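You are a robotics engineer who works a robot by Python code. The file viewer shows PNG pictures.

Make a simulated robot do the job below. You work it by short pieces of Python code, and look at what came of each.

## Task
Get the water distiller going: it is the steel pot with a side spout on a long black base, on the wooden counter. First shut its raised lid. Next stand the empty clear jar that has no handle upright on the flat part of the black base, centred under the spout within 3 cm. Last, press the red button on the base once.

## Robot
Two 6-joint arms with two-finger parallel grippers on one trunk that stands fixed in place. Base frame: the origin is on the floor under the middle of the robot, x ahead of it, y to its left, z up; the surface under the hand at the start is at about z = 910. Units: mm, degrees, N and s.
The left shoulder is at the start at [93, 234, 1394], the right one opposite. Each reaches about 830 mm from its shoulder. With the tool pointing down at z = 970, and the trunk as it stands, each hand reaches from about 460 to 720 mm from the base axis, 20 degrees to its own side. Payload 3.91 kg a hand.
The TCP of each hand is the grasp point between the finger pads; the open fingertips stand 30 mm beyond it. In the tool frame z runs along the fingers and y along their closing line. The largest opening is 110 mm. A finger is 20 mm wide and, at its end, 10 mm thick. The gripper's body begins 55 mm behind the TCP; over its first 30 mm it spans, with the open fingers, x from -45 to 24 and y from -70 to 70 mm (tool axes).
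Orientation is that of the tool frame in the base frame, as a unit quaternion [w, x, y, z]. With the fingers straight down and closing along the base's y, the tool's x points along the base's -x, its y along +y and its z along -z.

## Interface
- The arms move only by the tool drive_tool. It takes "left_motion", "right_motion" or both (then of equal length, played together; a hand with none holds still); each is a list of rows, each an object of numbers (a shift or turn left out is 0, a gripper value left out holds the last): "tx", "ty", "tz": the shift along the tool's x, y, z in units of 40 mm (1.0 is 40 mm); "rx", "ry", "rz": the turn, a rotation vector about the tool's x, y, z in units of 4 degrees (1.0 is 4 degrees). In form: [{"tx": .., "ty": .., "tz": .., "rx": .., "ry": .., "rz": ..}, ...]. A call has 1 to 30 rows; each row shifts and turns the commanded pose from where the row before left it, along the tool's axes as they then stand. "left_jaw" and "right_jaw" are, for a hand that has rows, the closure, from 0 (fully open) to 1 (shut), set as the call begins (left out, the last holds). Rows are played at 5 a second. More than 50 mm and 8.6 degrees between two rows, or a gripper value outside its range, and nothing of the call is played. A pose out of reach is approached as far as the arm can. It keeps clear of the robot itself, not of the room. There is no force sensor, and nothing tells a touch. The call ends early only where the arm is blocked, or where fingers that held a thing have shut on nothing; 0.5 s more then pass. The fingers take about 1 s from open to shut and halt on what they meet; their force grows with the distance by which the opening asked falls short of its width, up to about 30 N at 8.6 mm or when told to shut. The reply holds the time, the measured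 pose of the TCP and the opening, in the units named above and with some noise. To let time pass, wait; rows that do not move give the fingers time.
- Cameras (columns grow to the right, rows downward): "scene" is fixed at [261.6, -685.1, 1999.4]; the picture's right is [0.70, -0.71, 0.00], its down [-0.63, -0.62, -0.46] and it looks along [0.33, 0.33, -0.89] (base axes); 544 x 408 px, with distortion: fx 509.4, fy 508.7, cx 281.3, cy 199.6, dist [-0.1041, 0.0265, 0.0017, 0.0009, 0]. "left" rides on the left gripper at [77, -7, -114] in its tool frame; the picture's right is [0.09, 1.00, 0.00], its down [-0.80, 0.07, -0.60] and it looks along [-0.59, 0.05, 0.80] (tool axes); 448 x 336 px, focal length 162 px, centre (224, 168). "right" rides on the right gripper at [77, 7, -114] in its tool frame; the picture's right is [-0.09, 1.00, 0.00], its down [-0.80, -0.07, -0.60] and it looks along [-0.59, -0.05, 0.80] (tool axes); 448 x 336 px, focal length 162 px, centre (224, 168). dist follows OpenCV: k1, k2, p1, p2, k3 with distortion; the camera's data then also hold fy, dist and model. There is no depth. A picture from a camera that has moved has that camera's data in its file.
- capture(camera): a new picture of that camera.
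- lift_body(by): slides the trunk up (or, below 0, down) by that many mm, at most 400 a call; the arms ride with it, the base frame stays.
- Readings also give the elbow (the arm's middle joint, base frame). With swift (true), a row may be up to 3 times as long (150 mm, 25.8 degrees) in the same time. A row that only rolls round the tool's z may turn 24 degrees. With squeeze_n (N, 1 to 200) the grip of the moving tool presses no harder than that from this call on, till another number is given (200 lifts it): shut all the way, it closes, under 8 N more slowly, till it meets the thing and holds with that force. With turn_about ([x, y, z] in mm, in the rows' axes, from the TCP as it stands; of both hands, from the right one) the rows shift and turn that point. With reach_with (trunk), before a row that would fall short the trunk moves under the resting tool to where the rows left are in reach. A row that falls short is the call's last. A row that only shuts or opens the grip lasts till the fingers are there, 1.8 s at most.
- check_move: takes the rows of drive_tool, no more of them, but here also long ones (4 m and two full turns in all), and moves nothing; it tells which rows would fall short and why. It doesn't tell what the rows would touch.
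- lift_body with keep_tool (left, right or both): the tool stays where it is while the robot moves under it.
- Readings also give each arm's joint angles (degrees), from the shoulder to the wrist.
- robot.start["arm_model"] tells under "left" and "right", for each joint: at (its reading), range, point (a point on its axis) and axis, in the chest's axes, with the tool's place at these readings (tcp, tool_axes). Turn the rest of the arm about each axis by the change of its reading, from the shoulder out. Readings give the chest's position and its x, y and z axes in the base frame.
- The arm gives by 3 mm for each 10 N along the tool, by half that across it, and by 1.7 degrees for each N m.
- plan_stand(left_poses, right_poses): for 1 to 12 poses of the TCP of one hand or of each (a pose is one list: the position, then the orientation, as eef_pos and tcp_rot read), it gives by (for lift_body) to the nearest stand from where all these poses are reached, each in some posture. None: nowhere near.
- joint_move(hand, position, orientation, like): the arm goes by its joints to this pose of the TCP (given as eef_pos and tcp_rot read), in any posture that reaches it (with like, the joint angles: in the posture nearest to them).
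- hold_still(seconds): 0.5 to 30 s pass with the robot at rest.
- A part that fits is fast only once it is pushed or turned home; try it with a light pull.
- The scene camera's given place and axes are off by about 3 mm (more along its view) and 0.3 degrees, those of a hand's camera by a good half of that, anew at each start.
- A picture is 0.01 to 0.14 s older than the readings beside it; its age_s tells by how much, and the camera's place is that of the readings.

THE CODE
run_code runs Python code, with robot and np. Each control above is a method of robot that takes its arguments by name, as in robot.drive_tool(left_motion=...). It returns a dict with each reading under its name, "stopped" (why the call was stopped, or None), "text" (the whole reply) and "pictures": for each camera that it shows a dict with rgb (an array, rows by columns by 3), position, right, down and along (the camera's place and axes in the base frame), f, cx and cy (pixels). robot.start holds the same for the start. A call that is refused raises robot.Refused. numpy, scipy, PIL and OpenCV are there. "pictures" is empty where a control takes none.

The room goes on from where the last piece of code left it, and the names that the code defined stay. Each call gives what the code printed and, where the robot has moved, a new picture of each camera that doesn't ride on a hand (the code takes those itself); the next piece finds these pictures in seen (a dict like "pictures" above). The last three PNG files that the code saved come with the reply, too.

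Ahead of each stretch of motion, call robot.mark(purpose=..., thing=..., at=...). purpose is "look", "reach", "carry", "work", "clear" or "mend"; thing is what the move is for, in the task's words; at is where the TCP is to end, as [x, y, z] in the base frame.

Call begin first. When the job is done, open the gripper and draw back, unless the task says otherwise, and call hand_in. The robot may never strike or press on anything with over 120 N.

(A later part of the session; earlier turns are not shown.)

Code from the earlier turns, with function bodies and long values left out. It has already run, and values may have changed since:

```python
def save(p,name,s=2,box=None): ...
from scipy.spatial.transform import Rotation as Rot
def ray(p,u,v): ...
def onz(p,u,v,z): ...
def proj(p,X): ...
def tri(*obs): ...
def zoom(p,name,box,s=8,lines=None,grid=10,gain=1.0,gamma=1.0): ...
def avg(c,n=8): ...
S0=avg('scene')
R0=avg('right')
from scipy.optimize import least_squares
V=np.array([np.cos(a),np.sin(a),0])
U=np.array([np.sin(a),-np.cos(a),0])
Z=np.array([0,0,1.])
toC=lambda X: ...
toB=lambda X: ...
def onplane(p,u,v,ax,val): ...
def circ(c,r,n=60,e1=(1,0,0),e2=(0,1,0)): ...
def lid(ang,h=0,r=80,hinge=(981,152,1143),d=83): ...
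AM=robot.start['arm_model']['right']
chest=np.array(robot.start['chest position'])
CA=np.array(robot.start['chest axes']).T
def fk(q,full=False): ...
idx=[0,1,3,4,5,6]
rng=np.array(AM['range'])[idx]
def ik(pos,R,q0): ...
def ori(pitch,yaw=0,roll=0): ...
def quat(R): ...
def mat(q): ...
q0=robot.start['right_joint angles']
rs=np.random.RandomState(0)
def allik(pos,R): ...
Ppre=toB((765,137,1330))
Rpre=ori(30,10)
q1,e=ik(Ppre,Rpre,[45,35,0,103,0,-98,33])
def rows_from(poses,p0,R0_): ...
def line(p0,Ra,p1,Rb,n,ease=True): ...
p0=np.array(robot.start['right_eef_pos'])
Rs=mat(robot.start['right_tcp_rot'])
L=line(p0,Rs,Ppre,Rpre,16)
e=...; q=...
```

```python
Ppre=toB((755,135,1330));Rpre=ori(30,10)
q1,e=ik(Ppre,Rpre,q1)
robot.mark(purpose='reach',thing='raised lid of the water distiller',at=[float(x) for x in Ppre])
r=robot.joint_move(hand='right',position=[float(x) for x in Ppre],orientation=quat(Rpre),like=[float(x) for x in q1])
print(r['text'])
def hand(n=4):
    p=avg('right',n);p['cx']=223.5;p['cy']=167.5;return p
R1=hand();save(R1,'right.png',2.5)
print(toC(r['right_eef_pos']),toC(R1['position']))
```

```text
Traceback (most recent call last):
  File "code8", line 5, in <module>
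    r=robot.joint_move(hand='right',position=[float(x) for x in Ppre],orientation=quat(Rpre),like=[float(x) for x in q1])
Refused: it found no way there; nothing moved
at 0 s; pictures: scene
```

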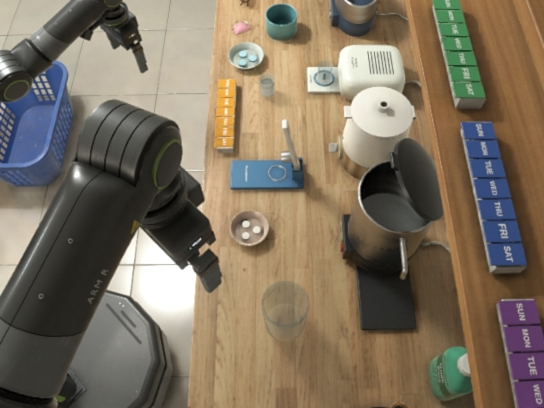

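```python
print(q1)
def jpath(qa,qb,pa,Ra,pb,Rb,n):
    fa=fk(qa);fb=fk(qb);out=[]
    da=pa-fa[0];db=pb-fb[0]
    ra=Rot.from_matrix(Ra@fa[1].T).as_rotvec();rb=Rot.from_matrix(Rb@fb[1].T).as_rotvec()
    for s in np.arange(1,n+1)/n:
        s=s*s*(3-2*s)
        p,R=fk(np.array(qa)*(1-s)+np.array(qb)*s)
        out.append((p+da*(1-s)+db*s,Rot.from_rotvec(ra*(1-s)+rb*s).as_matrix()@R))
    return out
for pc,o in [((755,135,1330),(30,10)),((755,135,1320),(20,10)),((740,120,1310),(20,15))]:
    pp=toB(pc);RR=ori(*o);q1,e=ik(pp,RR,[45,35,0,103,0,-98,33]);print(q1,e)
    L=jpath(q0,q1,p0,Rs,pp,RR,24)
    print(robot.check_move(right_motion=rows_from(L,p0,Rs))['text'])
    print(robot.plan_stand(right_poses=[[*map(float,pp),*quat(RR)]])['text'])
```

```text
[ 41.6  37.3   0.  106.3   2.  -98.8  35. ]
[ 41.6  37.3   0.  106.3   2.  -98.8  35. ] 2.0402971224283125e-12
right hand would fall short: row 15, 16, 17, 18, 19, 20, 21, 22, 23 (row 15: joint 2 at its end (1 is at the shoulder); short by 6.0 mm and 1.0 degrees; another posture of the arm reaches the last pose; with reach_with the robot looks for a place from which the rows are in reach)
by: 0.0
[ 35.8  34.6   0.  109.3  -6.9 -88.4  36. ] 3.1243030459766814e-13
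right hand would fall short: row 15, 16, 17, 18, 19, 20, 21, 22, 23 (row 15: joint 2 at its end (1 is at the shoulder); short by 12.0 mm and 2.0 degrees; another posture of the arm reaches the last pose; with reach_with the robot looks for a place from which the rows are in reach)
by: 0.0
[ 30.6  39.5   0.  114.7   0.4 -86.3  37.8] 3.883395800702373e-13
right hand would fall short: row 16, 17, 18, 19, 20, 21, 22 (row 16: joint 2 at its end (1 is at the shoulder); short by 17.0 mm and 4.0 degrees; another posture of the arm reaches the last pose; with reach_with the robot looks for a place from which the rows are in reach)
by: 0.0
at 0 s; pictures: scene
```

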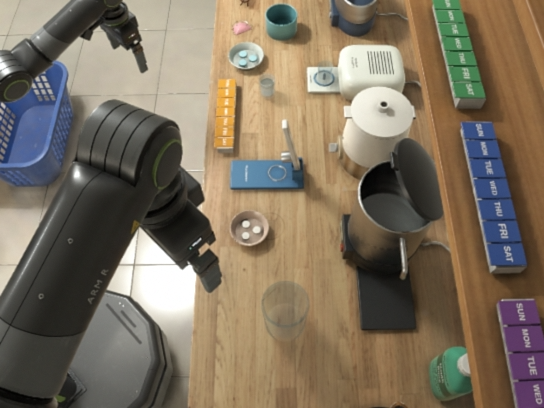

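```python
def hand(n=4):
    p=avg('right',n);p['cx']=223.5;p['cy']=167.5;return p
fl=lambda a:[float(x) for x in a]
r=None
for pc,o in [((750,133,1320),(20,10)),((720,120,1320),(20,12)),((700,100,1330),(15,15))]:
    pp=toB(pc);RR=ori(*o);q1,e=ik(pp,RR,[45,35,0,103,0,-98,33]);print(q1,e)
    robot.mark(purpose='reach',thing='raised lid of the water distiller',at=fl(pp))
    try:
        r=robot.joint_move(hand='right',position=fl(pp),orientation=quat(RR),like=fl(q1));break
    except robot.Refused as ex: print(ex)
if r:
    print(r['text'])
    R1=hand();save(R1,'right.png',2.5)
    print(toC(r['right_eef_pos']),toC(R1['position']))
```

```text
[ 35.4  34.6   0.  110.5  -6.9 -89.2  36.1] 3.4336985680998946e-13
it found no way there; nothing moved
[ 32.2  36.3   0.  118.2  -4.4 -92.9  36.6] 2.565683695577554e-13
it found no way there; nothing moved
[ 27.1  41.4   0.  125.3  -1.9 -89.9  40.1] 4.474208524549524e-13
it found no way there; nothing moved
at 0 s; pictures: scene
```

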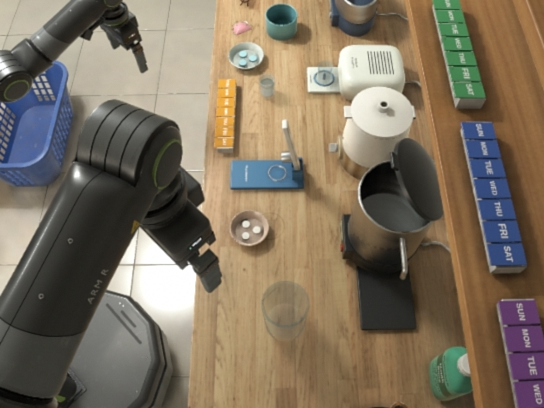

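```python
r=None
for pc,o in [((750,133,1320),(20,10)),((755,135,1330),(30,10)),((720,120,1320),(20,12)),((700,100,1330),(15,15))]:
    pp=toB(pc);RR=ori(*o);print(allik(pp,RR))
    robot.mark(purpose='reach',thing='raised lid of the water distiller',at=fl(pp))
    try:
        r=robot.joint_move(hand='right',position=fl(pp),orientation=quat(RR));break
    except robot.Refused as ex: print(ex)
if r:
    print(r['text'])
    R1=hand();save(R1,'right.png',2.5)
    print(toC(r['right_eef_pos']),toC(R1['position']))
```

```text
[array([ 35.4,  34.6,   0. , 110.5,  -6.9, -89.2,  36.1])]
it found no way there; nothing moved
[array([ 41.6,  37.3,   0. , 106.3,   2. , -98.8,  35. ])]
it found no way there; nothing moved
[array([ 32.2,  36.3,   0. , 118.2,  -4.4, -92.9,  36.6])]
it found no way there; nothing moved
[array([ 27.1,  41.4,   0. , 125.3,  -1.9, -89.9,  40.1])]
it found no way there; nothing moved
at 0 s; pictures: scene
```

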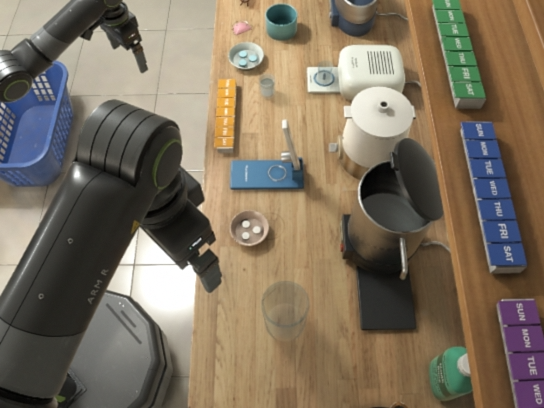

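```python
r=None
qg,e=ik(toB((750,133,1320)),ori(20,10),[45,35,0,103,0,-98,33])
c=[]
for s,j6 in [(0.95,-70),(0.8,-88),(0.8,-70),(0.65,-90),(0.65,-70),(0.55,-90),(0.55,-70)]:
    q=np.array(q0)*(1-s)+qg*s;q[5]=j6
    q[0]-= (j6+90)*0.3
    c.append(q)
for q in c:
    pp,RR=fk(q);print(q,toC(pp),np.round(100*toC(RR[:,2])))
    if toC(pp)[0]>790: print('skip');continue
    robot.mark(purpose='reach',thing='raised lid of the water distiller',at=fl(pp))
    try:
        r=robot.joint_move(hand='right',position=fl(pp),orientation=quat(RR),like=fl(q));break
    except robot.Refused as ex: print(ex)
if r:
    print(r['text'])
    R1=hand();save(R1,'right.png',2.5)
    print(toC(r['right_eef_pos']),toC(R1['position']))
```

```text
[ 28.7  39.1   0.  110.4  -0.1 -70.   35.3] [ 759.3  142.2 1312.8] [ 91.  36. -21.]
it found no way there; nothing moved
[ 32.3  52.6   0.  109.8  20.3 -88.   32.9] [ 765.2   86.7 1321.7] [ 83.  26. -49.]
it found no way there; nothing moved
[ 26.9  52.6   0.  109.8  20.3 -70.   32.9] [ 768.1  109.8 1315.6] [ 83.  44. -34.]
it found no way there; nothing moved
[ 31.   66.    0.  109.3  40.8 -90.   30.5] [ 756.3   45.1 1334.7] [ 73.  27. -63.]
time_s: 3.2
left_eef_pos: [641.8, 233.7, 1052.1]
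left_tcp_rot: [-0.001, 0.0, 1.0, 0.001]
left_finger_gap: 110.1
left_joint angles: [46.1, 10.2, 0.0, 64.6, 12.0, -109.4, 7.2]
left_elbow: [358.6, 261.4, 1167.4]
right_eef_pos: [567.3, -500.5, 1334.9]
right_tcp_rot: [0.41, 0.102, 0.897, -0.13]
right_finger_gap: 110.0
right_joint angles: [-29.4, 145.1, 0.0, 107.1, 50.4, -21.8, 97.2]
right_elbow: [200.8, -444.3, 1637.7]
trunk travel left (down, up): [-884.0, 56.0]
chest position: [6.1, -0.2, 1387.7]
chest axes: [[1.0, 0.0, -0.0042], [0.0, 1.0, 0.0012], [0.0042, -0.0012, 1.0]]
[ 755.3   43.3 1334.9] [ 628.2  -13.3 1346.4]
at 3 s; pictures: scene, right.png
```

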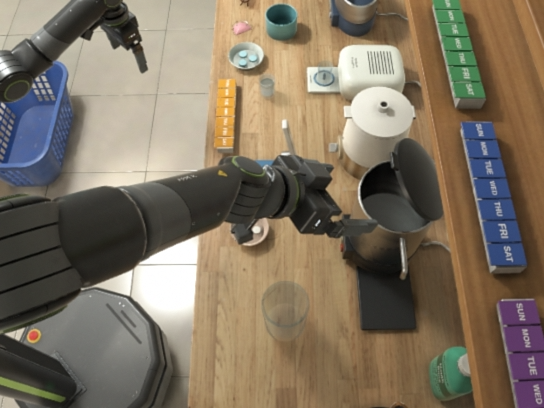

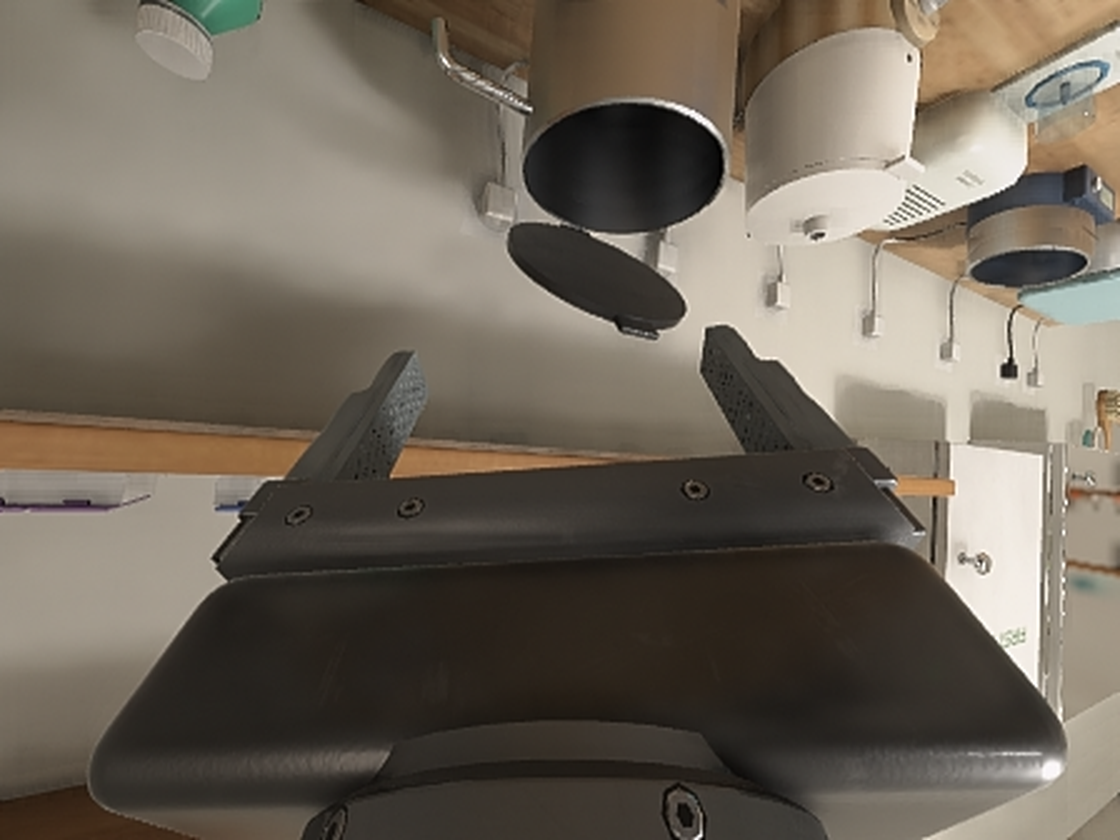

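```python
cur=r
zoom(R1,'a.png',(160,0,310,145),8,gamma=0.7,lines=[circ((898,152,1143),80),lid(45)])
for k,a,b in [('tab near',(391.8,167.5),(248.5,132.3)),('tab far',(391,152),(262.5,134.5)),('spout elbow',(404.5,271),(177.5,25)),('spout tip',(401.8,277),(175,8)),('spout root',(401.3,239),(211,42.5))]:
    X,e=tri((S0,*a),(R1,*b));print(k,toC(X),e)
print('shelf',[onplane(R1,*uv,0,900) for uv in [(0,168),(120,176),(0,188),(110,190)]])
qa=np.array(cur['right_joint angles'])
qg,e=ik(toB((780,140,1320)),ori(20,10),[45,35,0,103,0,-98,33])
for s in np.linspace(0,1,11):
    q=qa*(1-s)+qg*s;p,R,J=fk(q,1)
    print(q,toC(p),'z',np.round(toC(R[:,2])*100),'elb',toC(J[3]),'wr',toC(J[5]))
```

```text
tab near [ 859.7  134.3 1271.4] [2.0, 2.0]
tab far [ 862.9  166.6 1268.9] [2.4, 2.4]
spout elbow [ 898.9    7.9 1109.5] [2.7, 2.7]
spout tip [ 897.6    2.8 1086.1] [4.3, 4.3]
spout root [ 899.6   68.5 1114. ] [4.3, 4.3]
shelf [array([ 900. , -167.4, 1359.1]), array([ 900. ,  -51.1, 1359.8]), array([ 900. , -165.2, 1381.6]), array([ 900. ,  -61.1, 1380.1])]
[-29.4 145.1   0.  107.1  50.4 -21.8  97.2] [ 751.5   41.4 1338.2] z [ 73.  28. -63.] elb [ 456.3 -173.2 1640.7] wr [ 613.1  -11.1 1457.2]
[-22.7 134.1   0.  106.8  44.8 -28.1  91.1] [ 774.7    7.3 1365.7] z [ 80.  28. -53.] elb [ 459.2 -236.1 1614. ] wr [ 622.3  -46.7 1465.5]
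[-16.  123.2   0.  106.4  39.1 -34.3  85. ] [ 792.9  -23.4 1380.9] z [ 86.  27. -43.] elb [ 463.1 -287.4 1572.1] wr [ 629.5  -75.6 1462.7]
[ -9.3 112.2   0.  106.1  33.5 -40.6  78.9] [ 807.3  -47.1 1384.4] z [ 90.  25. -35.] elb [ 469.1 -323.2 1518.2] wr [ 635.7  -94.7 1450.7]
[ -2.6 101.2   0.  105.7  27.9 -46.8  72.8] [ 818.4  -60.4 1378.3] z [ 93.  22. -29.] elb [ 477.7 -340.9 1456.8] wr [ 641.1 -101.6 1432.7]
[  4.1  90.3   0.  105.4  22.2 -53.1  66.6] [ 826.4  -60.7 1365.4] z [ 95.  18. -25.] elb [ 488.3 -338.9 1392.7] wr [ 645.4  -95.1 1412.1]
[ 10.8  79.3   0.  105.   16.6 -59.3  60.5] [ 830.6  -46.6 1349.2] z [ 96.  15. -23.] elb [ 499.7 -317.3 1330.9] wr [ 647.8  -74.9 1392.5]
[ 17.5  68.3   0.  104.7  10.9 -65.6  54.4] [ 830.   -17.8 1333.3] z [ 96.  13. -23.] elb [ 510.1 -277.4 1275.9] wr [ 646.8  -41.8 1377.6]
[ 24.2  57.4   0.  104.3   5.3 -71.8  48.3] [ 822.7   24.7 1321.4] z [ 96.  12. -26.] elb [ 517.1 -221.9 1231.7] wr [ 640.5    2.  1370.2]
[ 30.8  46.4   0.  104.   -0.3 -78.1  42.2] [ 806.7   78.4 1316.3] z [ 95.  13. -30.] elb [ 518.3 -154.7 1201. ] wr [ 626.9   53.5 1372.4]
[ 37.5  35.4   0.  103.7  -6.  -84.3  36.1] [ 780.  140. 1320.] z [ 93.  16. -34.] elb [ 511.3  -80.5 1185. ] wr [ 604.2  109.  1385. ]
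at 3 s; pictures: a.png
```

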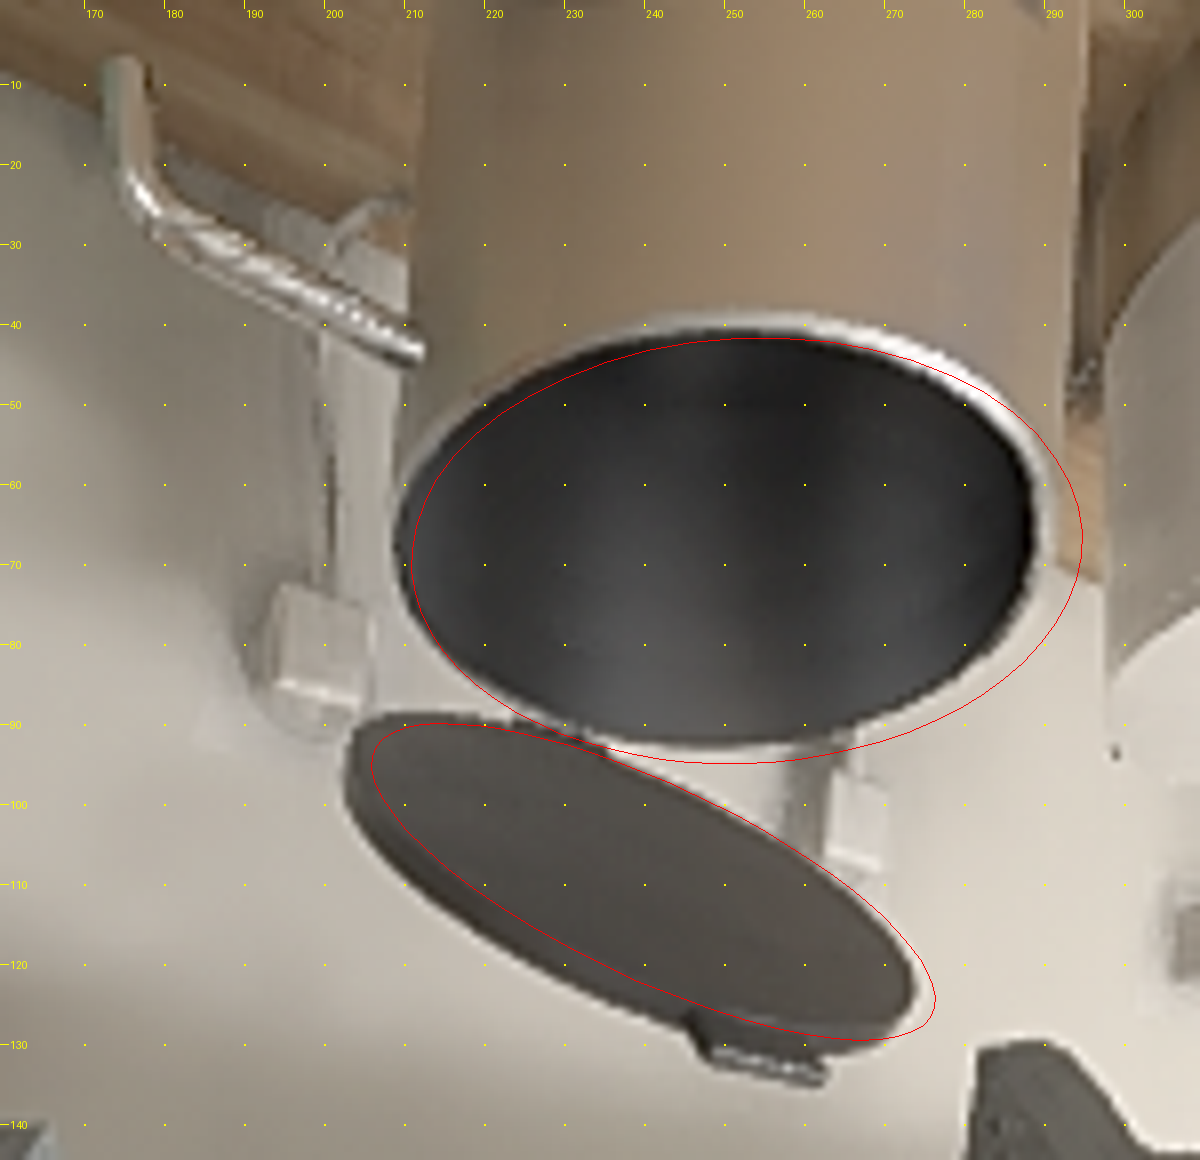

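```python
def handpts(p,R,gap=0):
    L=[(x,y,z) for x in(-45,24) for y in(-70,70) for z in(-55,-85)]+[(x,y,z) for x in(-45,35) for y in(-75,75) for z in(-90,-130)]+[(x,y,z) for x in(60,100) for y in(-20,35) for z in(-100,-140)]+[(x,y,30) for x in(-10,10) for y in(-gap/2-10,gap/2+10)]
    return toC(p+np.array(L)@R.T)
def shelfd(Q): return np.min(np.hypot(np.maximum(900-Q[:,0],0),np.maximum(np.maximum(1359-Q[:,2],Q[:,2]-1385),0)))
for pit in (15,25):
  for yaw in (30,40,50,60):
    out=[]
    for tip in [(880,147,1300),(850,147,1220),(832,147,1158)]:
        R=ori(pit,yaw);p=toB(tip)-30*R[:,2];q,e=ik(p,R,qa);out.append((q.round(),round(e),round(shelfd(handpts(p,R)))))
    print(pit,yaw,*out)
zoom(R0,'a.png',(0,0,200,130),5,grid=20)
```

```text
15 30 (array([-46., 147.,   0.,  98., -23., -34., 172.]), 87, 46) (array([-52., 147.,   0., 104., -25., -44., 172.]), 108, 106) (array([-57., 147.,   0., 107., -27., -50., 172.]), 133, 165)
15 40 (array([-46., 147.,   0.,  98., -29., -35., 172.]), 89, 29) (array([-53., 147.,   0., 103., -32., -45., 172.]), 104, 94) (array([-59., 147.,   0., 106., -35., -51., 172.]), 127, 156)
15 50 (array([-57., 147.,   0.,  81., 109.,  40.,  35.]), 55, 12) (array([ 23.,  51.,   0.,  83.,  59., -33.,  -9.]), 0, 85) (array([-61., 147.,   0., 105., -43., -53., 172.]), 129, 148)
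15 60 (array([-61., 147.,   0.,  74.,  96.,  48.,  46.]), 53, 0) (array([-66., 147.,   0.,  82., 104.,  53.,  33.]), 71, 74) (array([ 20.,  49.,   0.,  75., -92.,  32., 137.]), 0, 138)
25 30 (array([-43., 147.,   0.,  95., -21., -21., 172.]), 86, 35) (array([-49., 147.,   0., 102., -23., -31., 172.]), 102, 90) (array([-54., 147.,   0., 105., -25., -38., 172.]), 124, 150)
25 40 (array([-50., 147.,   0.,  85., 114.,  24.,  33.]), 66, 19) (array([-50., 147.,   0., 102., -30., -32., 172.]), 98, 80) (array([-55., 147.,   0., 105., -33., -39., 172.]), 119, 141)
25 50 (array([-53., 147.,   0.,  79.,  94.,  31.,  49.]), 56, 4) (array([-51., 147.,   0., 102., -37., -34., 172.]), 107, 69) (array([-57., 147.,   0., 104., -40., -41., 172.]), 122, 129)
25 60 (array([-58., 147.,   0.,  72.,  81.,  40.,  59.]), 54, 0) (array([-62., 147.,   0.,  81.,  94.,  43.,  42.]), 67, 56) (array([-66., 147.,   0.,  86., 101.,  45.,  32.]), 88, 114)
at 3 s; pictures: a.png
```

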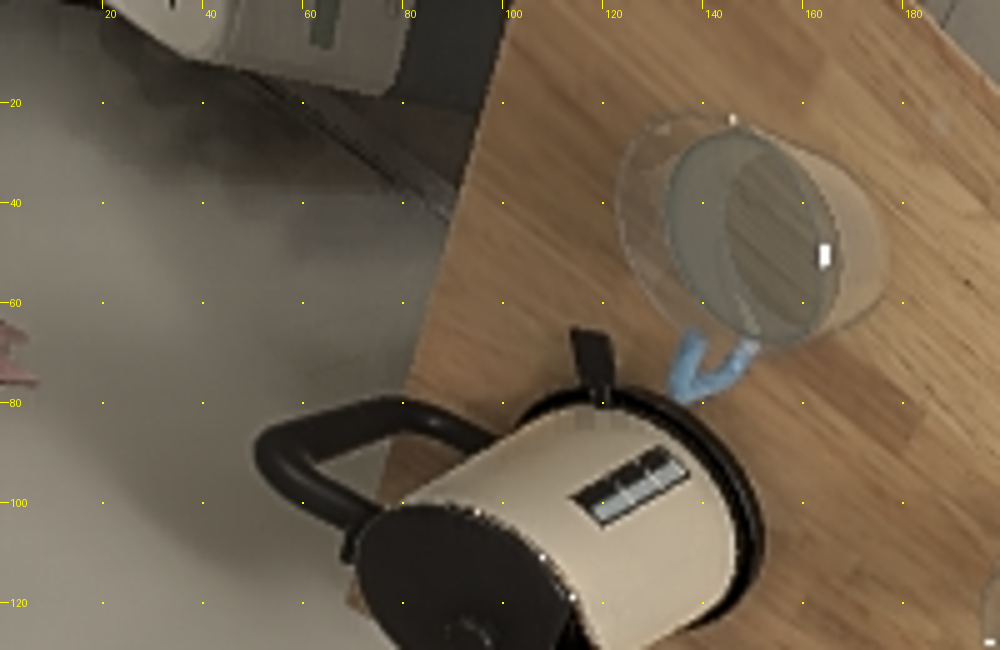

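```python
def lerpclear(qa,qg):
    return min(shelfd(handpts(*fk(qa*(1-s)+qg*s),110)) for s in np.linspace(0,1,21))
r=None
for pc,o in [((760,135,1320),(25,10)),((750,133,1320),(20,10)),((750,125,1310),(20,25)),((735,120,1305),(15,30)),((735,110,1300),(20,35))]:
    pp=toB(pc);RR=ori(*o);sol=allik(pp,RR);q1,e=ik(pp,RR,[35,35,0,103,0,-80,33])
    print(pc,o,sol,lerpclear(qa,q1))
    if any(s[1]>100 for s in sol) or lerpclear(qa,q1)<40: print('skip');continue
    robot.mark(purpose='reach',thing='raised lid of the water distiller',at=fl(pp))
    try:
        r=robot.joint_move(hand='right',position=fl(pp),orientation=quat(RR),like=fl(q1));break
    except robot.Refused as ex: print(ex)
if r:
    cur=r;print(r['text'])
    R2=hand();save(R2,'right.png',2.5)
    print(toC(r['right_eef_pos']),toC(R2['position']))
```

```text
(760, 135, 1320) (25, 10) [array([ 38.3,  36.1,   0. , 107. ,  -2.3, -92.4,  35.6])] 38.127363596883015
skip
(750, 133, 1320) (20, 10) [array([ 35.4,  34.6,   0. , 110.5,  -6.9, -89.2,  36.1])] 43.87707070959789
it found no way there; nothing moved
(750, 125, 1310) (20, 25) [array([ 28.3,  46.3,   0. , 112.7,  13.3, -76.2,  36.4])] 55.426863850793126
it found no way there; nothing moved
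(735, 120, 1305) (15, 30) [array([ 22.2,  49.3,   0. , 116.3,  14.1, -66.9,  38.8])] 67.66919409855878
it found no way there; nothing moved
(735, 110, 1300) (20, 35) [array([ 20.6,  56.1,   0. , 115.3,  26.1, -64.5,  37.3]), array([  20.6,   56.1,    0. ,  115.3, -153.9,   64.4, -142.7])] 70.17256497785733
it found no way there; nothing moved
at 3 s; pictures: scene
```

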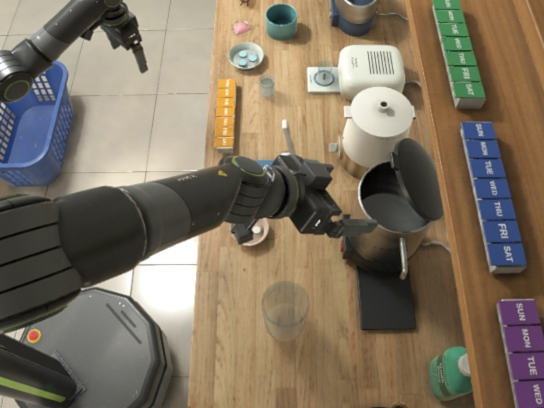

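```python
chest=np.array(cur['chest position']);CA=np.array(cur['chest axes']).T
pa=np.array(cur['right_eef_pos']);Ra=mat(cur['right_tcp_rot'])
def jac(q):
    p,R=fk(q);J=[]
    for i in idx:
        d=np.array(q,float);d[i]+=.01;p2,R2_=fk(d)
        J.append(np.r_[(p2-p)/1000,0.3*Rot.from_matrix(R2_@R.T).as_rotvec()]/np.radians(.01))
    return np.array(J).T
for j2 in range(80,104,3):
    q=np.array([4,j2,0,110,22,-55,66.]);J=jac(q);u_,s_,v_=np.linalg.svd(J)
    print(j2,round(np.linalg.det(J)*1e5,2),np.round(v_[-1]*100))
print('floor seen',[toC(onz(R0,u,0,0)) for u in (190,210,230,248)],'counter',[toC(onz(R0,*u,910)) for u in [(102,0),(82,78),(185,0),(140,0)]])
ax1=CA@np.array(AM['axis'][0])
qf=np.array([4,92,0,110,22,-55,66.]);pf,Rf=fk(qf);print(toC(pf))
L=jpath(qa,qf,pa,Ra,pf-10*ax1,Rf,10)+[(pf+(-10+2*k)*ax1,Rf) for k in range(1,20)]
print(robot.check_move(right_motion=rows_from(L,pa,Ra)))
```

```text
80 -27.31 [-46.  49.   9.  -2.  41.  62.]
83 -24.44 [-46.  49.   8.  -3.  39.  63.]
86 -21.52 [-46.  49.   7.  -4.  37.  64.]
89 -18.55 [-46.  50.   6.  -5.  35.  65.]
92 -15.54 [-46.  50.   4.  -6.  33.  66.]
95 -12.49 [-46.  50.   3.  -6.  31.  66.]
98 -9.41 [ 46. -50.  -2.   6. -29. -67.]
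101 -6.32 [-46.  51.   0.  -7.  27.  67.]
floor seen [array([ 432.1, -475.4,    0. ]), array([ 344.2, -369.5,    0. ]), array([ 256.3, -263.6,    0. ]), array([ 177.2, -168.2,    0. ])] counter [array([ 629.1, -474.4,  910. ]), array([ 888. , -471.3,  910. ]), array([ 474.2, -287.8,  910. ]), array([ 558.2, -389. ,  910. ])]
[ 803.7  -42.1 1373.1]
{'stopped': None, 'text': 'every row is in reach', 'every row is in reach': '', 'pictures': {}}
at 3 s; pictures: scene
```

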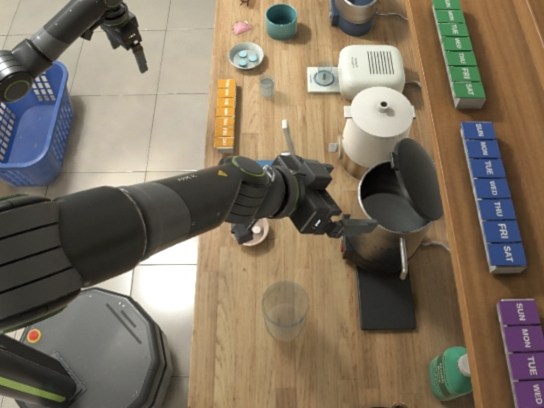

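```python
def dval(j2,j4):
    return (fk([0,j2,0,j4,0,0,0],1)[2][5]-fk([0,j2,0,j4,0,0,0],1)[2][0])@ax1
for j4 in (60,80,100,110,120,130,140):
    js=np.arange(60,148);d=np.array([dval(j,j4) for j in js]);print(j4,js[d.argmax()],d.max().round(),'d92',d[32].round(),'d147',d[-1].round())
L=jpath(qa,qf,pa,Ra,pf-10*ax1,Rf,10)+[(pf+(5*k)*ax1,Rf) for k in range(0,20)]
print(robot.check_move(right_motion=rows_from(L,pa,Ra))['text'])
```

```text
60 104 580.0 d92 568.0 d147 444.0
80 104 488.0 d92 478.0 d147 377.0
100 104 387.0 d92 380.0 d147 303.0
110 104 337.0 d92 331.0 d147 266.0
120 104 290.0 d92 285.0 d147 231.0
130 104 247.0 d92 243.0 d147 199.0
140 104 209.0 d92 205.0 d147 171.0
right hand would fall short: row 24, 29 (row 24: the arm can't take that pose from this posture; short by 5.0 mm and 0.0 degrees; the last pose is in reach with the trunk moved by 50.0 mm; with reach_with the robot looks for a place from which the rows are in reach)
at 3 s; pictures: scene
```

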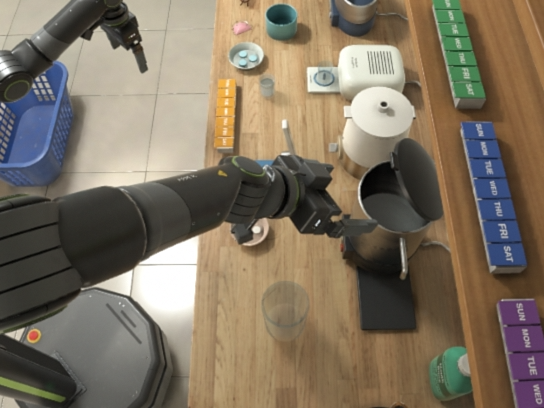

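```python
from scipy.interpolate import PchipInterpolator,CubicSpline
Pg=toB((770,135,1318));Rg=ori(20,12);qg,e=ik(Pg,Rg,[35,35,0,103,0,-80,33]);print(qg)
def qposes(Q,pa,Ra,qa,pb=None,Rb=None):
    fa=fk(qa);da=pa-fa[0];ra=Rot.from_matrix(Ra@fa[1].T).as_rotvec();out=[]
    for i,q in enumerate(Q):
        w=1-(i+1)/len(Q);p,R=fk(q);out.append((p+da*w,Rot.from_rotvec(ra*w).as_matrix()@R))
    return out
def crosspath(w,k1,k7,j4=114,n=(7,4,13),j2c=107):
    qm=np.array([-8,j2c,0,j4,31,-44,76.]);v=np.array([k1,-1,0,0,-.4,0,k7])
    t=np.cumsum([0,*n]);K=np.array([qa,qm-w*v,qm+w*v,qg])
    return PchipInterpolator(t,K)(np.arange(1,t[-1]+1))
for w in (4,8,12):
  for k1,k7 in [(0.6,-.5),(0,0),(0,.8),(-.4,.8),(-.5,1.5)]:
    Q=crosspath(w,k1,k7);L=qposes(Q,pa,Ra,qa)
    print(w,k1,k7,round(min(shelfd(handpts(*x,110)) for x in L)),robot.check_move(right_motion=rows_from(L,pa,Ra))['text'][:130])
```

```text
[ 35.8  37.1   0.  106.6  -3.  -84.6  36.2]
4 0.6 -0.5 55 right hand would fall short: row 20, 21, 22, 23, 24 (row 20: joint 2 at its end (1 is at the shoulder); short by 7.0 mm and 1.0 de
4 0 0 74 right hand would fall short: row 20, 21, 22, 23, 24 (row 20: joint 2 at its end (1 is at the shoulder); short by 7.0 mm and 1.0 de
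4 0 0.8 74 right hand would fall short: row 20, 21, 22, 23, 24 (row 20: joint 2 at its end (1 is at the shoulder); short by 7.0 mm and 1.0 de
4 -0.4 0.8 74 right hand would fall short: row 20, 21, 22, 23, 24 (row 20: joint 2 at its end (1 is at the shoulder); short by 7.0 mm and 1.0 de
4 -0.5 1.5 73 right hand would fall short: row 20, 21, 22, 23, 24 (row 20: joint 2 at its end (1 is at the shoulder); short by 7.0 mm and 1.0 de
8 0.6 -0.5 58 right hand would fall short: row 19, 20, 21, 22, 23, 24 (row 19: joint 2 at its end (1 is at the shoulder); short by 10.0 mm and 2
8 0 0 74 right hand would fall short: row 19, 20, 21, 22, 23, 24 (row 19: joint 2 at its end (1 is at the shoulder); short by 11.0 mm and 1
8 0 0.8 74 right hand would fall short: row 17, 18, 19, 20, 21, 22, 23, 24 (row 17: joint 6 at its end (1 is at the shoulder); short by 4.0 m
8 -0.4 0.8 74 right hand would fall short: row 17, 18, 19, 20, 21, 22, 23, 24 (row 17: joint 6 at its end (1 is at the shoulder); short by 4.0 m
8 -0.5 1.5 74 right hand would fall short: row 16, 17, 18, 19, 20, 21, 22, 23, 24 (row 16: joint 6 at its end (1 is at the shoulder); short by 5
12 0.6 -0.5 63 right hand would fall short: row 17, 18, 19, 20, 21, 22, 23, 24 (row 17: joint 2 at its end (1 is at the shoulder); short by 5.0 m
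12 0 0 74 right hand would fall short: row 16, 17, 18, 19, 20, 21, 22, 23, 24 (row 16: joint 6 at its end (1 is at the shoulder); short by 7
12 0 0.8 74 right hand would fall short: row 15, 16, 17, 18, 19, 20, 21, 22, 23, 24 (row 15: joint 6 at its end (1 is at the shoulder); short 
12 -0.4 0.8 74 right hand would fall short: row 15, 16, 17, 18, 19, 20, 21, 22, 23, 24 (row 15: joint 6 at its end (1 is at the shoulder); short 
12 -0.5 1.5 74 right hand would fall short: row 14, 15, 16, 17, 18, 19, 20, 21, 22, 23, 24 (row 14: joint 6 at its end (1 is at the shoulder); sh
at 3 s; pictures: scene
```

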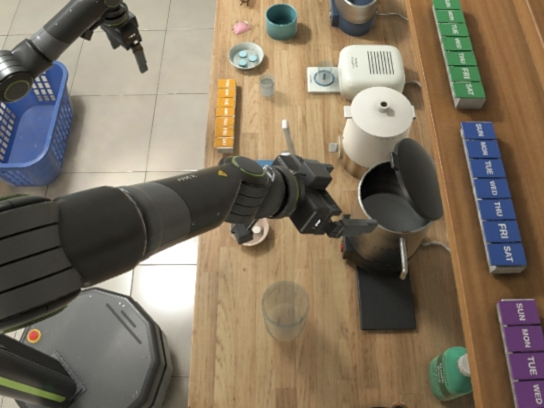

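```python
qm=np.array([-8,107,0,114,31,-44,76.]);J=jac(qm);u_,s_,v_=np.linalg.svd(J);print(np.round(s_*1000),np.round(u_[:,-1]*100),np.round(v_[-1]*100))
nrm=u_[:3,-1]/np.linalg.norm(u_[:3,-1]);nrm*=-np.sign(nrm[0]);print(np.round(nrm*100))
def over(L,o,c=9,sg=3.5):
    return [(p+nrm*o*np.exp(-((i+1-c)/sg)**4),R) for i,(p,R) in enumerate(L)]
for o in (3,6,10,15,25):
  for w,k1,k7 in [(8,0,0),(8,-.4,.8),(12,-.4,.8)]:
    Q=crosspath(w,k1,k7);L=over(qposes(Q,pa,Ra,qa),o)
    print(o,w,k1,k7,robot.check_move(right_motion=rows_from(L,pa,Ra))['text'][:200])
```

```text
[690. 618. 456. 175. 107.   0.] [-86. -27.  21.  12. -10.  35.] [-40.  47.  -2. -23.  29.  69.]
[-93. -30.  23.]
3 8 0 0 every row is in reach
3 8 -0.4 0.8 every row is in reach
3 12 -0.4 0.8 every row is in reach
6 8 0 0 right hand would fall short: row 8, 10 (row 8: the arm can't take that pose from this posture; short by 8.0 mm and 1.0 degrees; another posture of the arm reaches the last pose; with reach_with the ro
6 8 -0.4 0.8 right hand would fall short: row 8, 10 (row 8: the arm can't take that pose from this posture; short by 7.0 mm and 1.0 degrees; another posture of the arm reaches the last pose; with reach_with the ro
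6 12 -0.4 0.8 right hand would fall short: row 9, 10, 11 (row 9: the arm can't take that pose from this posture; short by 37.0 mm and 7.0 degrees; another posture of the arm reaches the last pose; with reach_with t
10 8 0 0 right hand would fall short: row 8, 10 (row 8: the arm can't take that pose from this posture; short by 18.0 mm and 3.0 degrees; another posture of the arm reaches the last pose; with reach_with the r
10 8 -0.4 0.8 right hand would fall short: row 7, 8, 9, 10, 11 (row 7: the arm can't take that pose from this posture; short by 4.0 mm and 1.0 degrees; another posture of the arm reaches the last pose; with reach_w
10 12 -0.4 0.8 right hand would fall short: row 8, 9, 10, 11, 12 (row 8: the arm can't take that pose from this posture; short by 24.0 mm and 4.0 degrees; another posture of the arm reaches the last pose; with reach
15 8 0 0 right hand would fall short: row 7, 8, 9, 10 (row 7: the arm can't take that pose from this posture; short by 13.0 mm and 2.0 degrees; another posture of the arm reaches the last pose; with reach_with
15 8 -0.4 0.8 right hand would fall short: row 7, 8, 9, 10, 11 (row 7: the arm can't take that pose from this posture; short by 12.0 mm and 2.0 degrees; another posture of the arm reaches the last pose; with reach_
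15 12 -0.4 0.8 right hand would fall short: row 7, 8, 9, 10, 11, 12, 13 (row 7: the arm can't take that pose from this posture; short by 5.0 mm and 1.0 degrees; another posture of the arm reaches the last pose; with
25 8 0 0 right hand would fall short: row 6, 7, 8, 9, 10 (row 6: the arm can't take that pose from this posture; short by 5.0 mm and 0.0 degrees; another posture of the arm reaches the last pose; with reach_wi
25 8 -0.4 0.8 right hand would fall short: row 6, 7, 8, 9, 10, 11 (row 6: the arm can't take that pose from this posture; short by 5.0 mm and 0.0 degrees; another posture of the arm reaches the last pose; with reac
25 12 -0.4 0.8 right hand would fall short: row 7, 8, 9, 10, 11, 12, 13, 14 (row 7: the arm can't take that pose from this posture; short by 16.0 mm and 2.0 degrees; another posture of the arm reaches the last pose;
at 3 s; pictures: scene
```

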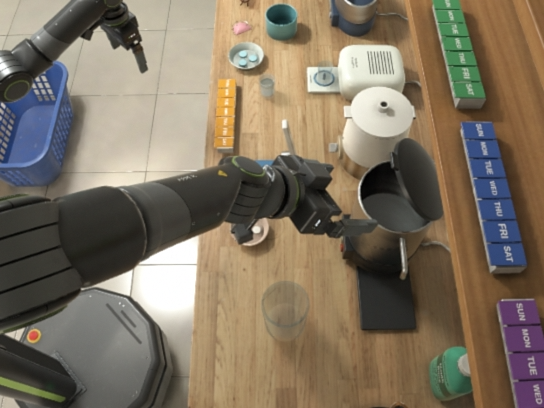

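```python
for w,k1,k7,n in [(6,0,0,(7,3,14)),(8,0,0,(7,4,13)),(8,0,.5,(7,3,14)),(8,-.2,.6,(7,4,13)),(8,-.4,.8,(7,4,13)),(8,-.2,.6,(9,8,13))]:
    res=[]
    for o in (0.5,1,1.5,2,2.5,3,3.5,4,4.5,5):
        Q=crosspath(w,k1,k7,n=n);L=over(qposes(Q,pa,Ra,qa),o,c=n[0]+n[1]/2,sg=n[1]*.9)
        t=robot.check_move(right_motion=rows_from(L,pa,Ra))['text']
        res.append('ok' if t.startswith('every') else 'J' if 'at its end' in t else 'x')
    print(w,k1,k7,n,res)
Q=crosspath(8,-.2,.6);L=qposes(Q,pa,Ra,qa)
for q,(p,R) in zip(Q,L): print(q.round(),toC(p).round(),np.round(100*toC(R[:,2])),np.round(100*toC(R[:,1])),toC(fk(q,1)[2][3]).round())
```

```text
6 0 0 (7, 3, 14) ['J', 'J', 'J', 'J', 'J', 'ok', 'ok', 'ok', 'ok', 'x']
8 0 0 (7, 4, 13) ['J', 'J', 'J', 'J', 'J', 'ok', 'ok', 'ok', 'x', 'x']
8 0 0.5 (7, 3, 14) ['J', 'J', 'J', 'J', 'J', 'ok', 'ok', 'ok', 'ok', 'x']
8 -0.2 0.6 (7, 4, 13) ['J', 'J', 'J', 'J', 'J', 'ok', 'ok', 'ok', 'ok', 'x']
8 -0.4 0.8 (7, 4, 13) ['J', 'J', 'J', 'J', 'J', 'ok', 'ok', 'ok', 'ok', 'x']
8 -0.2 0.6 (9, 8, 13) ['J', 'J', 'ok', 'ok', 'ok', 'ok', 'x', 'x', 'x', 'x']
[-24. 141.   0. 109.  48. -27.  90.] [ 759.   33. 1364.] [ 78.  28. -56.] [-47.  85. -23.] [ 450. -204. 1635.]
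[-19. 136.   0. 110.  45. -31.  84.] [ 761.   24. 1387.] [ 82.  28. -50.] [-47.  83. -30.] [ 447. -232. 1626.]
[-15. 132.   0. 111.  43. -36.  80.] [ 762.   15. 1403.] [ 85.  29. -44.] [-46.  82. -34.] [ 446. -256. 1612.]
[-11. 128.   0. 112.  40. -39.  76.] [ 763.    7. 1412.] [ 87.  29. -40.] [-44.  82. -37.] [ 448. -277. 1596.]
[ -9. 123.   0. 113.  38. -42.  73.] [ 764.    1. 1413.] [ 88.  29. -37.] [-43.  82. -37.] [ 452. -293. 1576.]
[ -7. 119.   0. 114.  36. -43.  72.] [ 766.   -4. 1408.] [ 89.  30. -35.] [-42.  83. -36.] [ 458. -307. 1556.]
[ -6. 115.   0. 114.  34. -44.  71.] [ 768.   -9. 1394.] [ 88.  31. -35.] [-43.  84. -33.] [ 463. -317. 1533.]
[ -7. 111.   0. 114.  32. -44.  73.] [ 769.  -14. 1373.] [ 87.  32. -37.] [-43.  86. -26.] [ 468. -326. 1511.]
[ -8. 107.   0. 114.  31. -44.  76.] [ 770.  -20. 1347.] [ 86.  32. -39.] [-41.  89. -17.] [ 472. -333. 1488.]
[ -9. 103.   0. 114.  29. -44.  79.] [ 769.  -26. 1322.] [ 85.  33. -41.] [-39.  92.  -8.] [ 473. -341. 1465.]
[-10.  99.   0. 114.  28. -44.  81.] [ 767.  -30. 1300.] [ 84.  34. -42.] [-38.  93.  -2.] [ 473. -347. 1440.]
[ -9.  95.   0. 114.  26. -44.  81.] [ 766.  -31. 1283.] [ 84.  35. -42.] [-37.  93.   3.] [ 473. -352. 1414.]
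[ -8.  90.   0. 114.  24. -45.  80.] [ 766.  -32. 1269.] [ 84.  35. -41.] [-36.  93.   6.] [ 472. -355. 1388.]
[ -7.  86.   0. 114.  22. -47.  79.] [ 767.  -31. 1259.] [ 85.  35. -40.] [-34.  94.   9.] [ 470. -354. 1361.]
[ -5.  81.   0. 113.  20. -48.  77.] [ 769.  -28. 1251.] [ 86.  34. -39.] [-32.  94.  11.] [ 470. -351. 1334.]
[ -3.  77.   0. 113.  18. -51.  75.] [ 772.  -24. 1246.] [ 87.  32. -37.] [-30.  95.  13.] [ 470. -343. 1307.]
[  0.  72.   0. 112.  15. -54.  73.] [ 776.  -16. 1243.] [ 89.  31. -35.] [-27.  95.  14.] [ 471. -331. 1281.]
[  4.  67.   0. 112.  13. -57.  70.] [ 779.   -6. 1243.] [ 90.  28. -34.] [-25.  96.  14.] [ 474. -313. 1255.]
[  8.  63.   0. 111.  11. -61.  66.] [ 783.    8. 1246.] [ 91.  26. -32.] [-23.  96.  14.] [ 478. -291. 1232.]
[ 13.  58.   0. 110.   8. -65.  61.] [ 785.   25. 1252.] [ 92.  24. -32.] [-21.  97.  13.] [ 484. -262. 1211.]
[ 18.  53.   0. 109.   5. -69.  56.] [ 786.   47. 1261.] [ 92.  22. -31.] [-19.  98.  11.] [ 491. -228. 1195.]
[ 23.  48.   0. 108.   3. -74.  50.] [ 785.   72. 1275.] [ 93.  20. -32.] [-18.  98.   8.] [ 498. -188. 1184.]
[ 29.  42.   0. 108.  -0. -79.  44.] [ 780.  102. 1294.] [ 92.  19. -33.] [-19.  98.   5.] [ 505. -143. 1179.]
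[ 36.  37.   0. 107.  -3. -85.  36.] [ 770.  135. 1318.] [ 92.  20. -34.] [-21.  98.  -0.] [ 510.  -94. 1182.]
at 3 s; pictures: scene
```

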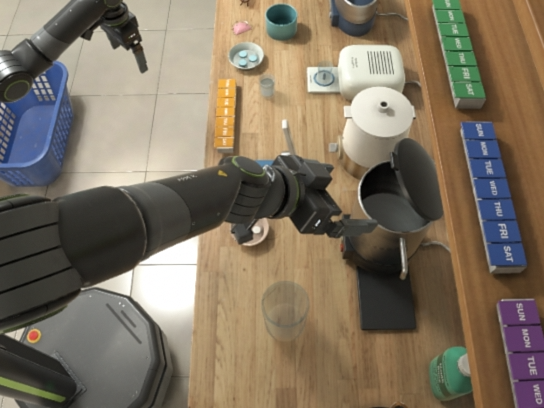

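```python
def flatpath(J2s,Az,Ar,sg=8,jc=107):
    out=[];Q=[];q=qa.copy();fa=fk(qa);ca=toC(fa[0]);cg=toC(Pg);rv=Rot.from_matrix(fa[1].T@Rg).as_rotvec()
    for j2 in J2s:
        s=(qa[1]-j2)/(qa[1]-qg[1]);x=j2-jc;b=x*np.exp(-x*x/2/sg**2)
        R=fa[1]@Rot.from_rotvec(rv*s).as_matrix()@Rot.from_euler('z',-Ar*b,degrees=True).as_matrix()
        c=ca*(1-s)+cg*s;c[2]+=Az*b
        def f(y):
            qq=np.array([y[0],j2,0,*y[1:]]);p,Rt=fk(qq);d=toC(p)-c
            return np.r_[d[0],d[2],300*Rot.from_matrix(Rt@R.T).as_rotvec()]
        y=least_squares(f,q[[0,3,4,5,6]]).x;q=np.array([y[0],j2,0,*y[1:]]);Q.append(q)
    return np.array(Q)
J2s=[142,137,131,125,120,116,113,110.5,108,105.5,103,100,96,91,85,78,71,64,58,52,47,42.5,39,qg[1]]
cands={}
for Az,Ar in [(0,0),(2,.5),(3,1),(4,1.3),(5,1.6)]:
    Q=flatpath(J2s,Az,Ar);L0_=qposes(Q,pa,Ra,qa);res=[]
    for o in (1,1.5,2,2.5,3,3.5,4,4.5,5,5.5,6):
        L=over(L0_,o,c=9.5,sg=4.5)
        t=robot.check_move(right_motion=rows_from(L,pa,Ra))['text']
        res.append('ok' if t.startswith('every') else 'J' if 'at its end' in t else 'x')
    print(Az,Ar,res);cands[Az]=(Q,L0_)
for q,(p,R) in zip(*cands[4]): print(q.round(),toC(p).round(),np.round(100*toC(R[:,1])),round(np.linalg.det(jac(q))*1e5,1))
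```

```text
0 0 ['J', 'J', 'J', 'J', 'ok', 'ok', 'ok', 'ok', 'ok', 'ok', 'ok']
2 0.5 ['J', 'J', 'J', 'J', 'ok', 'ok', 'ok', 'ok', 'x', 'ok', 'x']
3 1 ['J', 'J', 'J', 'ok', 'ok', 'ok', 'ok', 'ok', 'x', 'x', 'x']
4 1.3 ['J', 'J', 'ok', 'ok', 'ok', 'ok', 'ok', 'x', 'ok', 'x', 'x']
5 1.6 ['J', 'J', 'ok', 'ok', 'ok', 'ok', 'ok', 'x', 'x', 'x', 'x']
[-28. 142.   0. 108.  50. -24.  95.] [ 756.   33. 1334.] [-45.  88. -15.] 17.1
[-25. 137.   0. 109.  49. -27.  92.] [ 756.   17. 1334.] [-44.  89. -14.] 16.2
[-22. 131.   0. 110.  49. -31.  87.] [ 757.    1. 1334.] [-43.  89. -14.] 14.6
[-18. 125.   0. 111.  50. -35.  79.] [ 758.  -11. 1337.] [-43.  89. -16.] 12.2
[-13. 120.   0. 112.  51. -39.  71.] [ 759.  -18. 1345.] [-44.  88. -19.] 9.7
[ -9. 116.   0. 112.  52. -43.  65.] [ 759.  -22. 1349.] [-44.  87. -21.] 7.2
[ -7. 113.   0. 113.  51. -45.  64.] [ 760.  -24. 1348.] [-43.  88. -20.] 5.0
[ -6. 110.   0. 113.  49. -47.  66.] [ 760.  -27. 1342.] [-41.  90. -17.] 2.9
[ -6. 108.   0. 113.  47. -48.  69.] [ 760.  -29. 1333.] [-38.  92. -13.] 0.8
[ -6. 106.   0. 114.  44. -49.  72.] [ 760.  -32. 1323.] [-35.  93.  -8.] -1.4
[ -6. 103.   0. 114.  42. -50.  75.] [ 761.  -34. 1314.] [-32.  95.  -3.] -3.6
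[ -5. 100.   0. 114.  40. -52.  75.] [ 761.  -35. 1309.] [-30.  95.  -1.] -6.4
[ -2.  96.   0. 115.  39. -55.  72.] [ 762.  -32. 1310.] [-30.  95.  -1.] -10.3
[  4.  91.   0. 115.  39. -61.  65.] [ 762.  -24. 1318.] [-31.  95.  -4.] -15.7
[  9.  85.   0. 115.  36. -67.  59.] [ 763.  -13. 1324.] [-31.  95.  -7.] -22.3
[ 14.  78.   0. 115.  32. -72.  55.] [ 764.    1. 1324.] [-30.  95.  -7.] -30.0
[ 19.  71.   0. 115.  28. -77.  51.] [ 765.   17. 1323.] [-28.  96.  -6.] -37.5
[ 23.  64.   0. 114.  22. -81.  48.] [ 766.   36. 1322.] [-27.  96.  -5.] -44.9
[ 26.  58.   0. 113.  17. -83.  45.] [ 767.   54. 1321.] [-25.  97.  -4.] -51.2
[ 29.  52.   0. 112.  12. -85.  42.] [ 768.   75. 1320.] [-24.  97.  -3.] -57.7
[ 31.  47.   0. 111.   7. -85.  40.] [ 769.   93. 1319.] [-23.  97.  -2.] -63.3
[ 33.  42.   0. 109.   2. -85.  38.] [ 769.  111. 1319.] [-22.  98.  -1.] -68.5
[ 35.  39.   0. 107.  -1. -85.  37.] [ 770.  126. 1318.] [-21.  98.  -0.] -72.8
[ 36.  37.   0. 107.  -3. -85.  36.] [ 770.  135. 1318.] [-21.  98.  -0.] -75.2
at 3 s; pictures: scene
```

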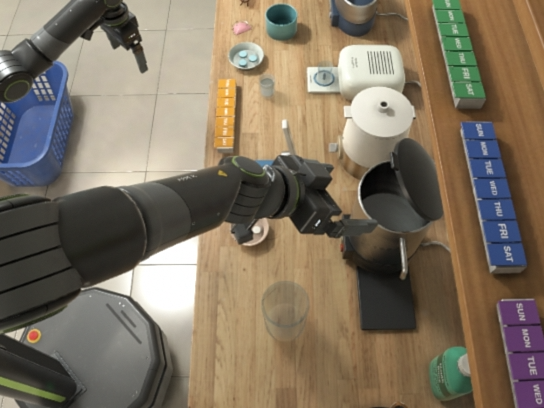

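```python
L=over(cands[3][1],3.5,c=9.5,sg=4.5);rows=rows_from(L,pa,Ra)
print(min(shelfd(handpts(*x,110)) for x in L))
def show(r):
    print(r['stopped'],'| t',r['time_s'],'C',toC(r['right_eef_pos']),'z',np.round(100*toC(mat(r['right_tcp_rot'])[:,2]),1),'gap',r['right_finger_gap'],'q',r['right_joint angles'],'chest',r['chest position'])
robot.mark(purpose='reach',thing='raised lid of the water distiller',at=fl(Pg))
cur=robot.drive_tool(right_motion=rows[:16],right_jaw=1);show(cur)
if cur['stopped'] is None and cur['right_joint angles'][1]<95:
    cur=robot.drive_tool(right_motion=rows[16:]);show(cur)
print(cur['text'])
R2=hand();save(R2,'right.png',2.5)
```

```text
86.43544067372272
None | t 7.5 C [ 764.5    0.9 1324.2] z [ 85.8  23.9 -45.4] gap 0.1 q [13.9, 78.9, 0.0, 116.0, 32.7, -72.3, 55.4] chest [6.0, -0.6, 1387.4]
None | t 9.5 C [ 770.2  134.3 1316.1] z [ 92.   19.1 -34.3] gap 0.1 q [35.5, 37.2, 0.0, 108.0, -3.2, -85.6, 36.2] chest [7.3, -1.1, 1388.1]
time_s: 9.5
left_eef_pos: [642.3, 234.2, 1051.5]
left_tcp_rot: [-0.001, 0.0, 1.0, 0.001]
left_finger_gap: 110.1
left_joint angles: [46.0, 10.1, 0.0, 64.8, 12.0, -109.6, 7.2]
left_elbow: [356.6, 268.0, 1167.7]
right_eef_pos: [641.9, -446.3, 1316.1]
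right_tcp_rot: [0.549, 0.23, 0.786, -0.164]
right_finger_gap: 0.1
right_joint angles: [35.5, 37.2, 0.0, 108.0, -3.2, -85.6, 36.2]
right_elbow: [294.1, -430.0, 1183.1]
right joints allow a turn about the tool's z of: [130.0, -200.0]
trunk travel left (down, up): [-884.0, 56.0]
chest position: [7.3, -1.1, 1388.1]
chest axes: [[1.0, 0.0, -0.0051], [0.0, 1.0, 0.0005], [0.0051, -0.0005, 1.0]]
at 10 s; pictures: scene, right.png
```

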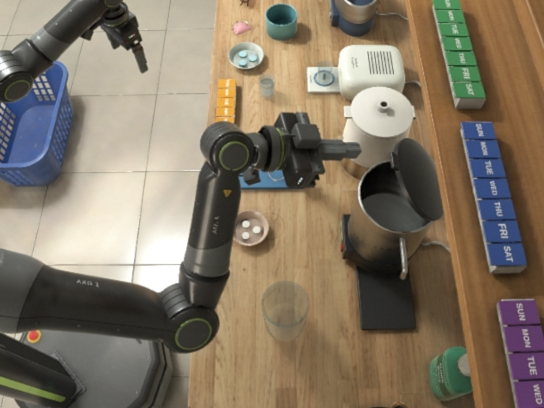

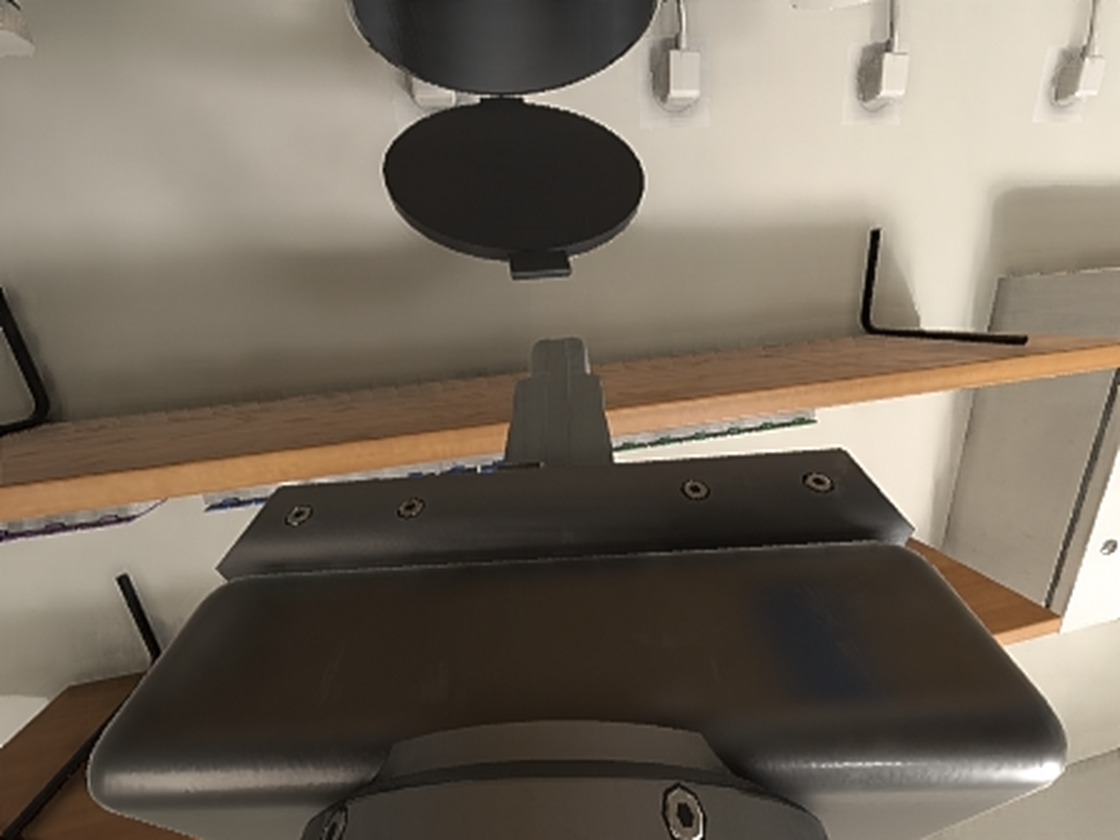

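```python
cmd=L[-1]
zoom(R2,'a.png',(130,0,280,150),8,gamma=0.6,lines=[circ((898,147,1137),80),lid(45,hinge=(981,147,1140))])
for k,s_,a,b in [('tab near',(391.8,167.5),(248.5,132.3),(204.5,111)),('tab far',(391,152),(262.5,134.5),(228,109.5))]:
    X,e=tri((R1,*a),(R2,*b));print(k,toC(X),e)
    X,e=tri((S0,*s_),(R2,*b));print(k,toC(X),e)
print('shelf',[onplane(R2,*uv,0,900) for uv in [(0,194),(200,170),(0,210),(200,181)]])
S1=avg('scene');zoom(S1,'b.png',(270,100,400,200),8,lines=[[np.array(cur['right_eef_pos'])+30*mat(cur['right_tcp_rot'])[:,2]]])
```

```text
tab near [ 857.8  130.8 1271.3] [0.3, 0.3]
tab near [ 858.6  133.  1272.3] [2.5, 2.5]
tab far [ 859.2  161.4 1270.4] [0.9, 0.9]
tab far [ 861.2  164.3 1272.2] [2.3, 2.3]
shelf [array([ 900. , -165.3, 1359.4]), array([ 900. ,  116. , 1360.8]), array([ 900. , -174.6, 1383.3]), array([ 900. ,  113.7, 1380.2])]
at 10 s; pictures: a.png, b.png
```

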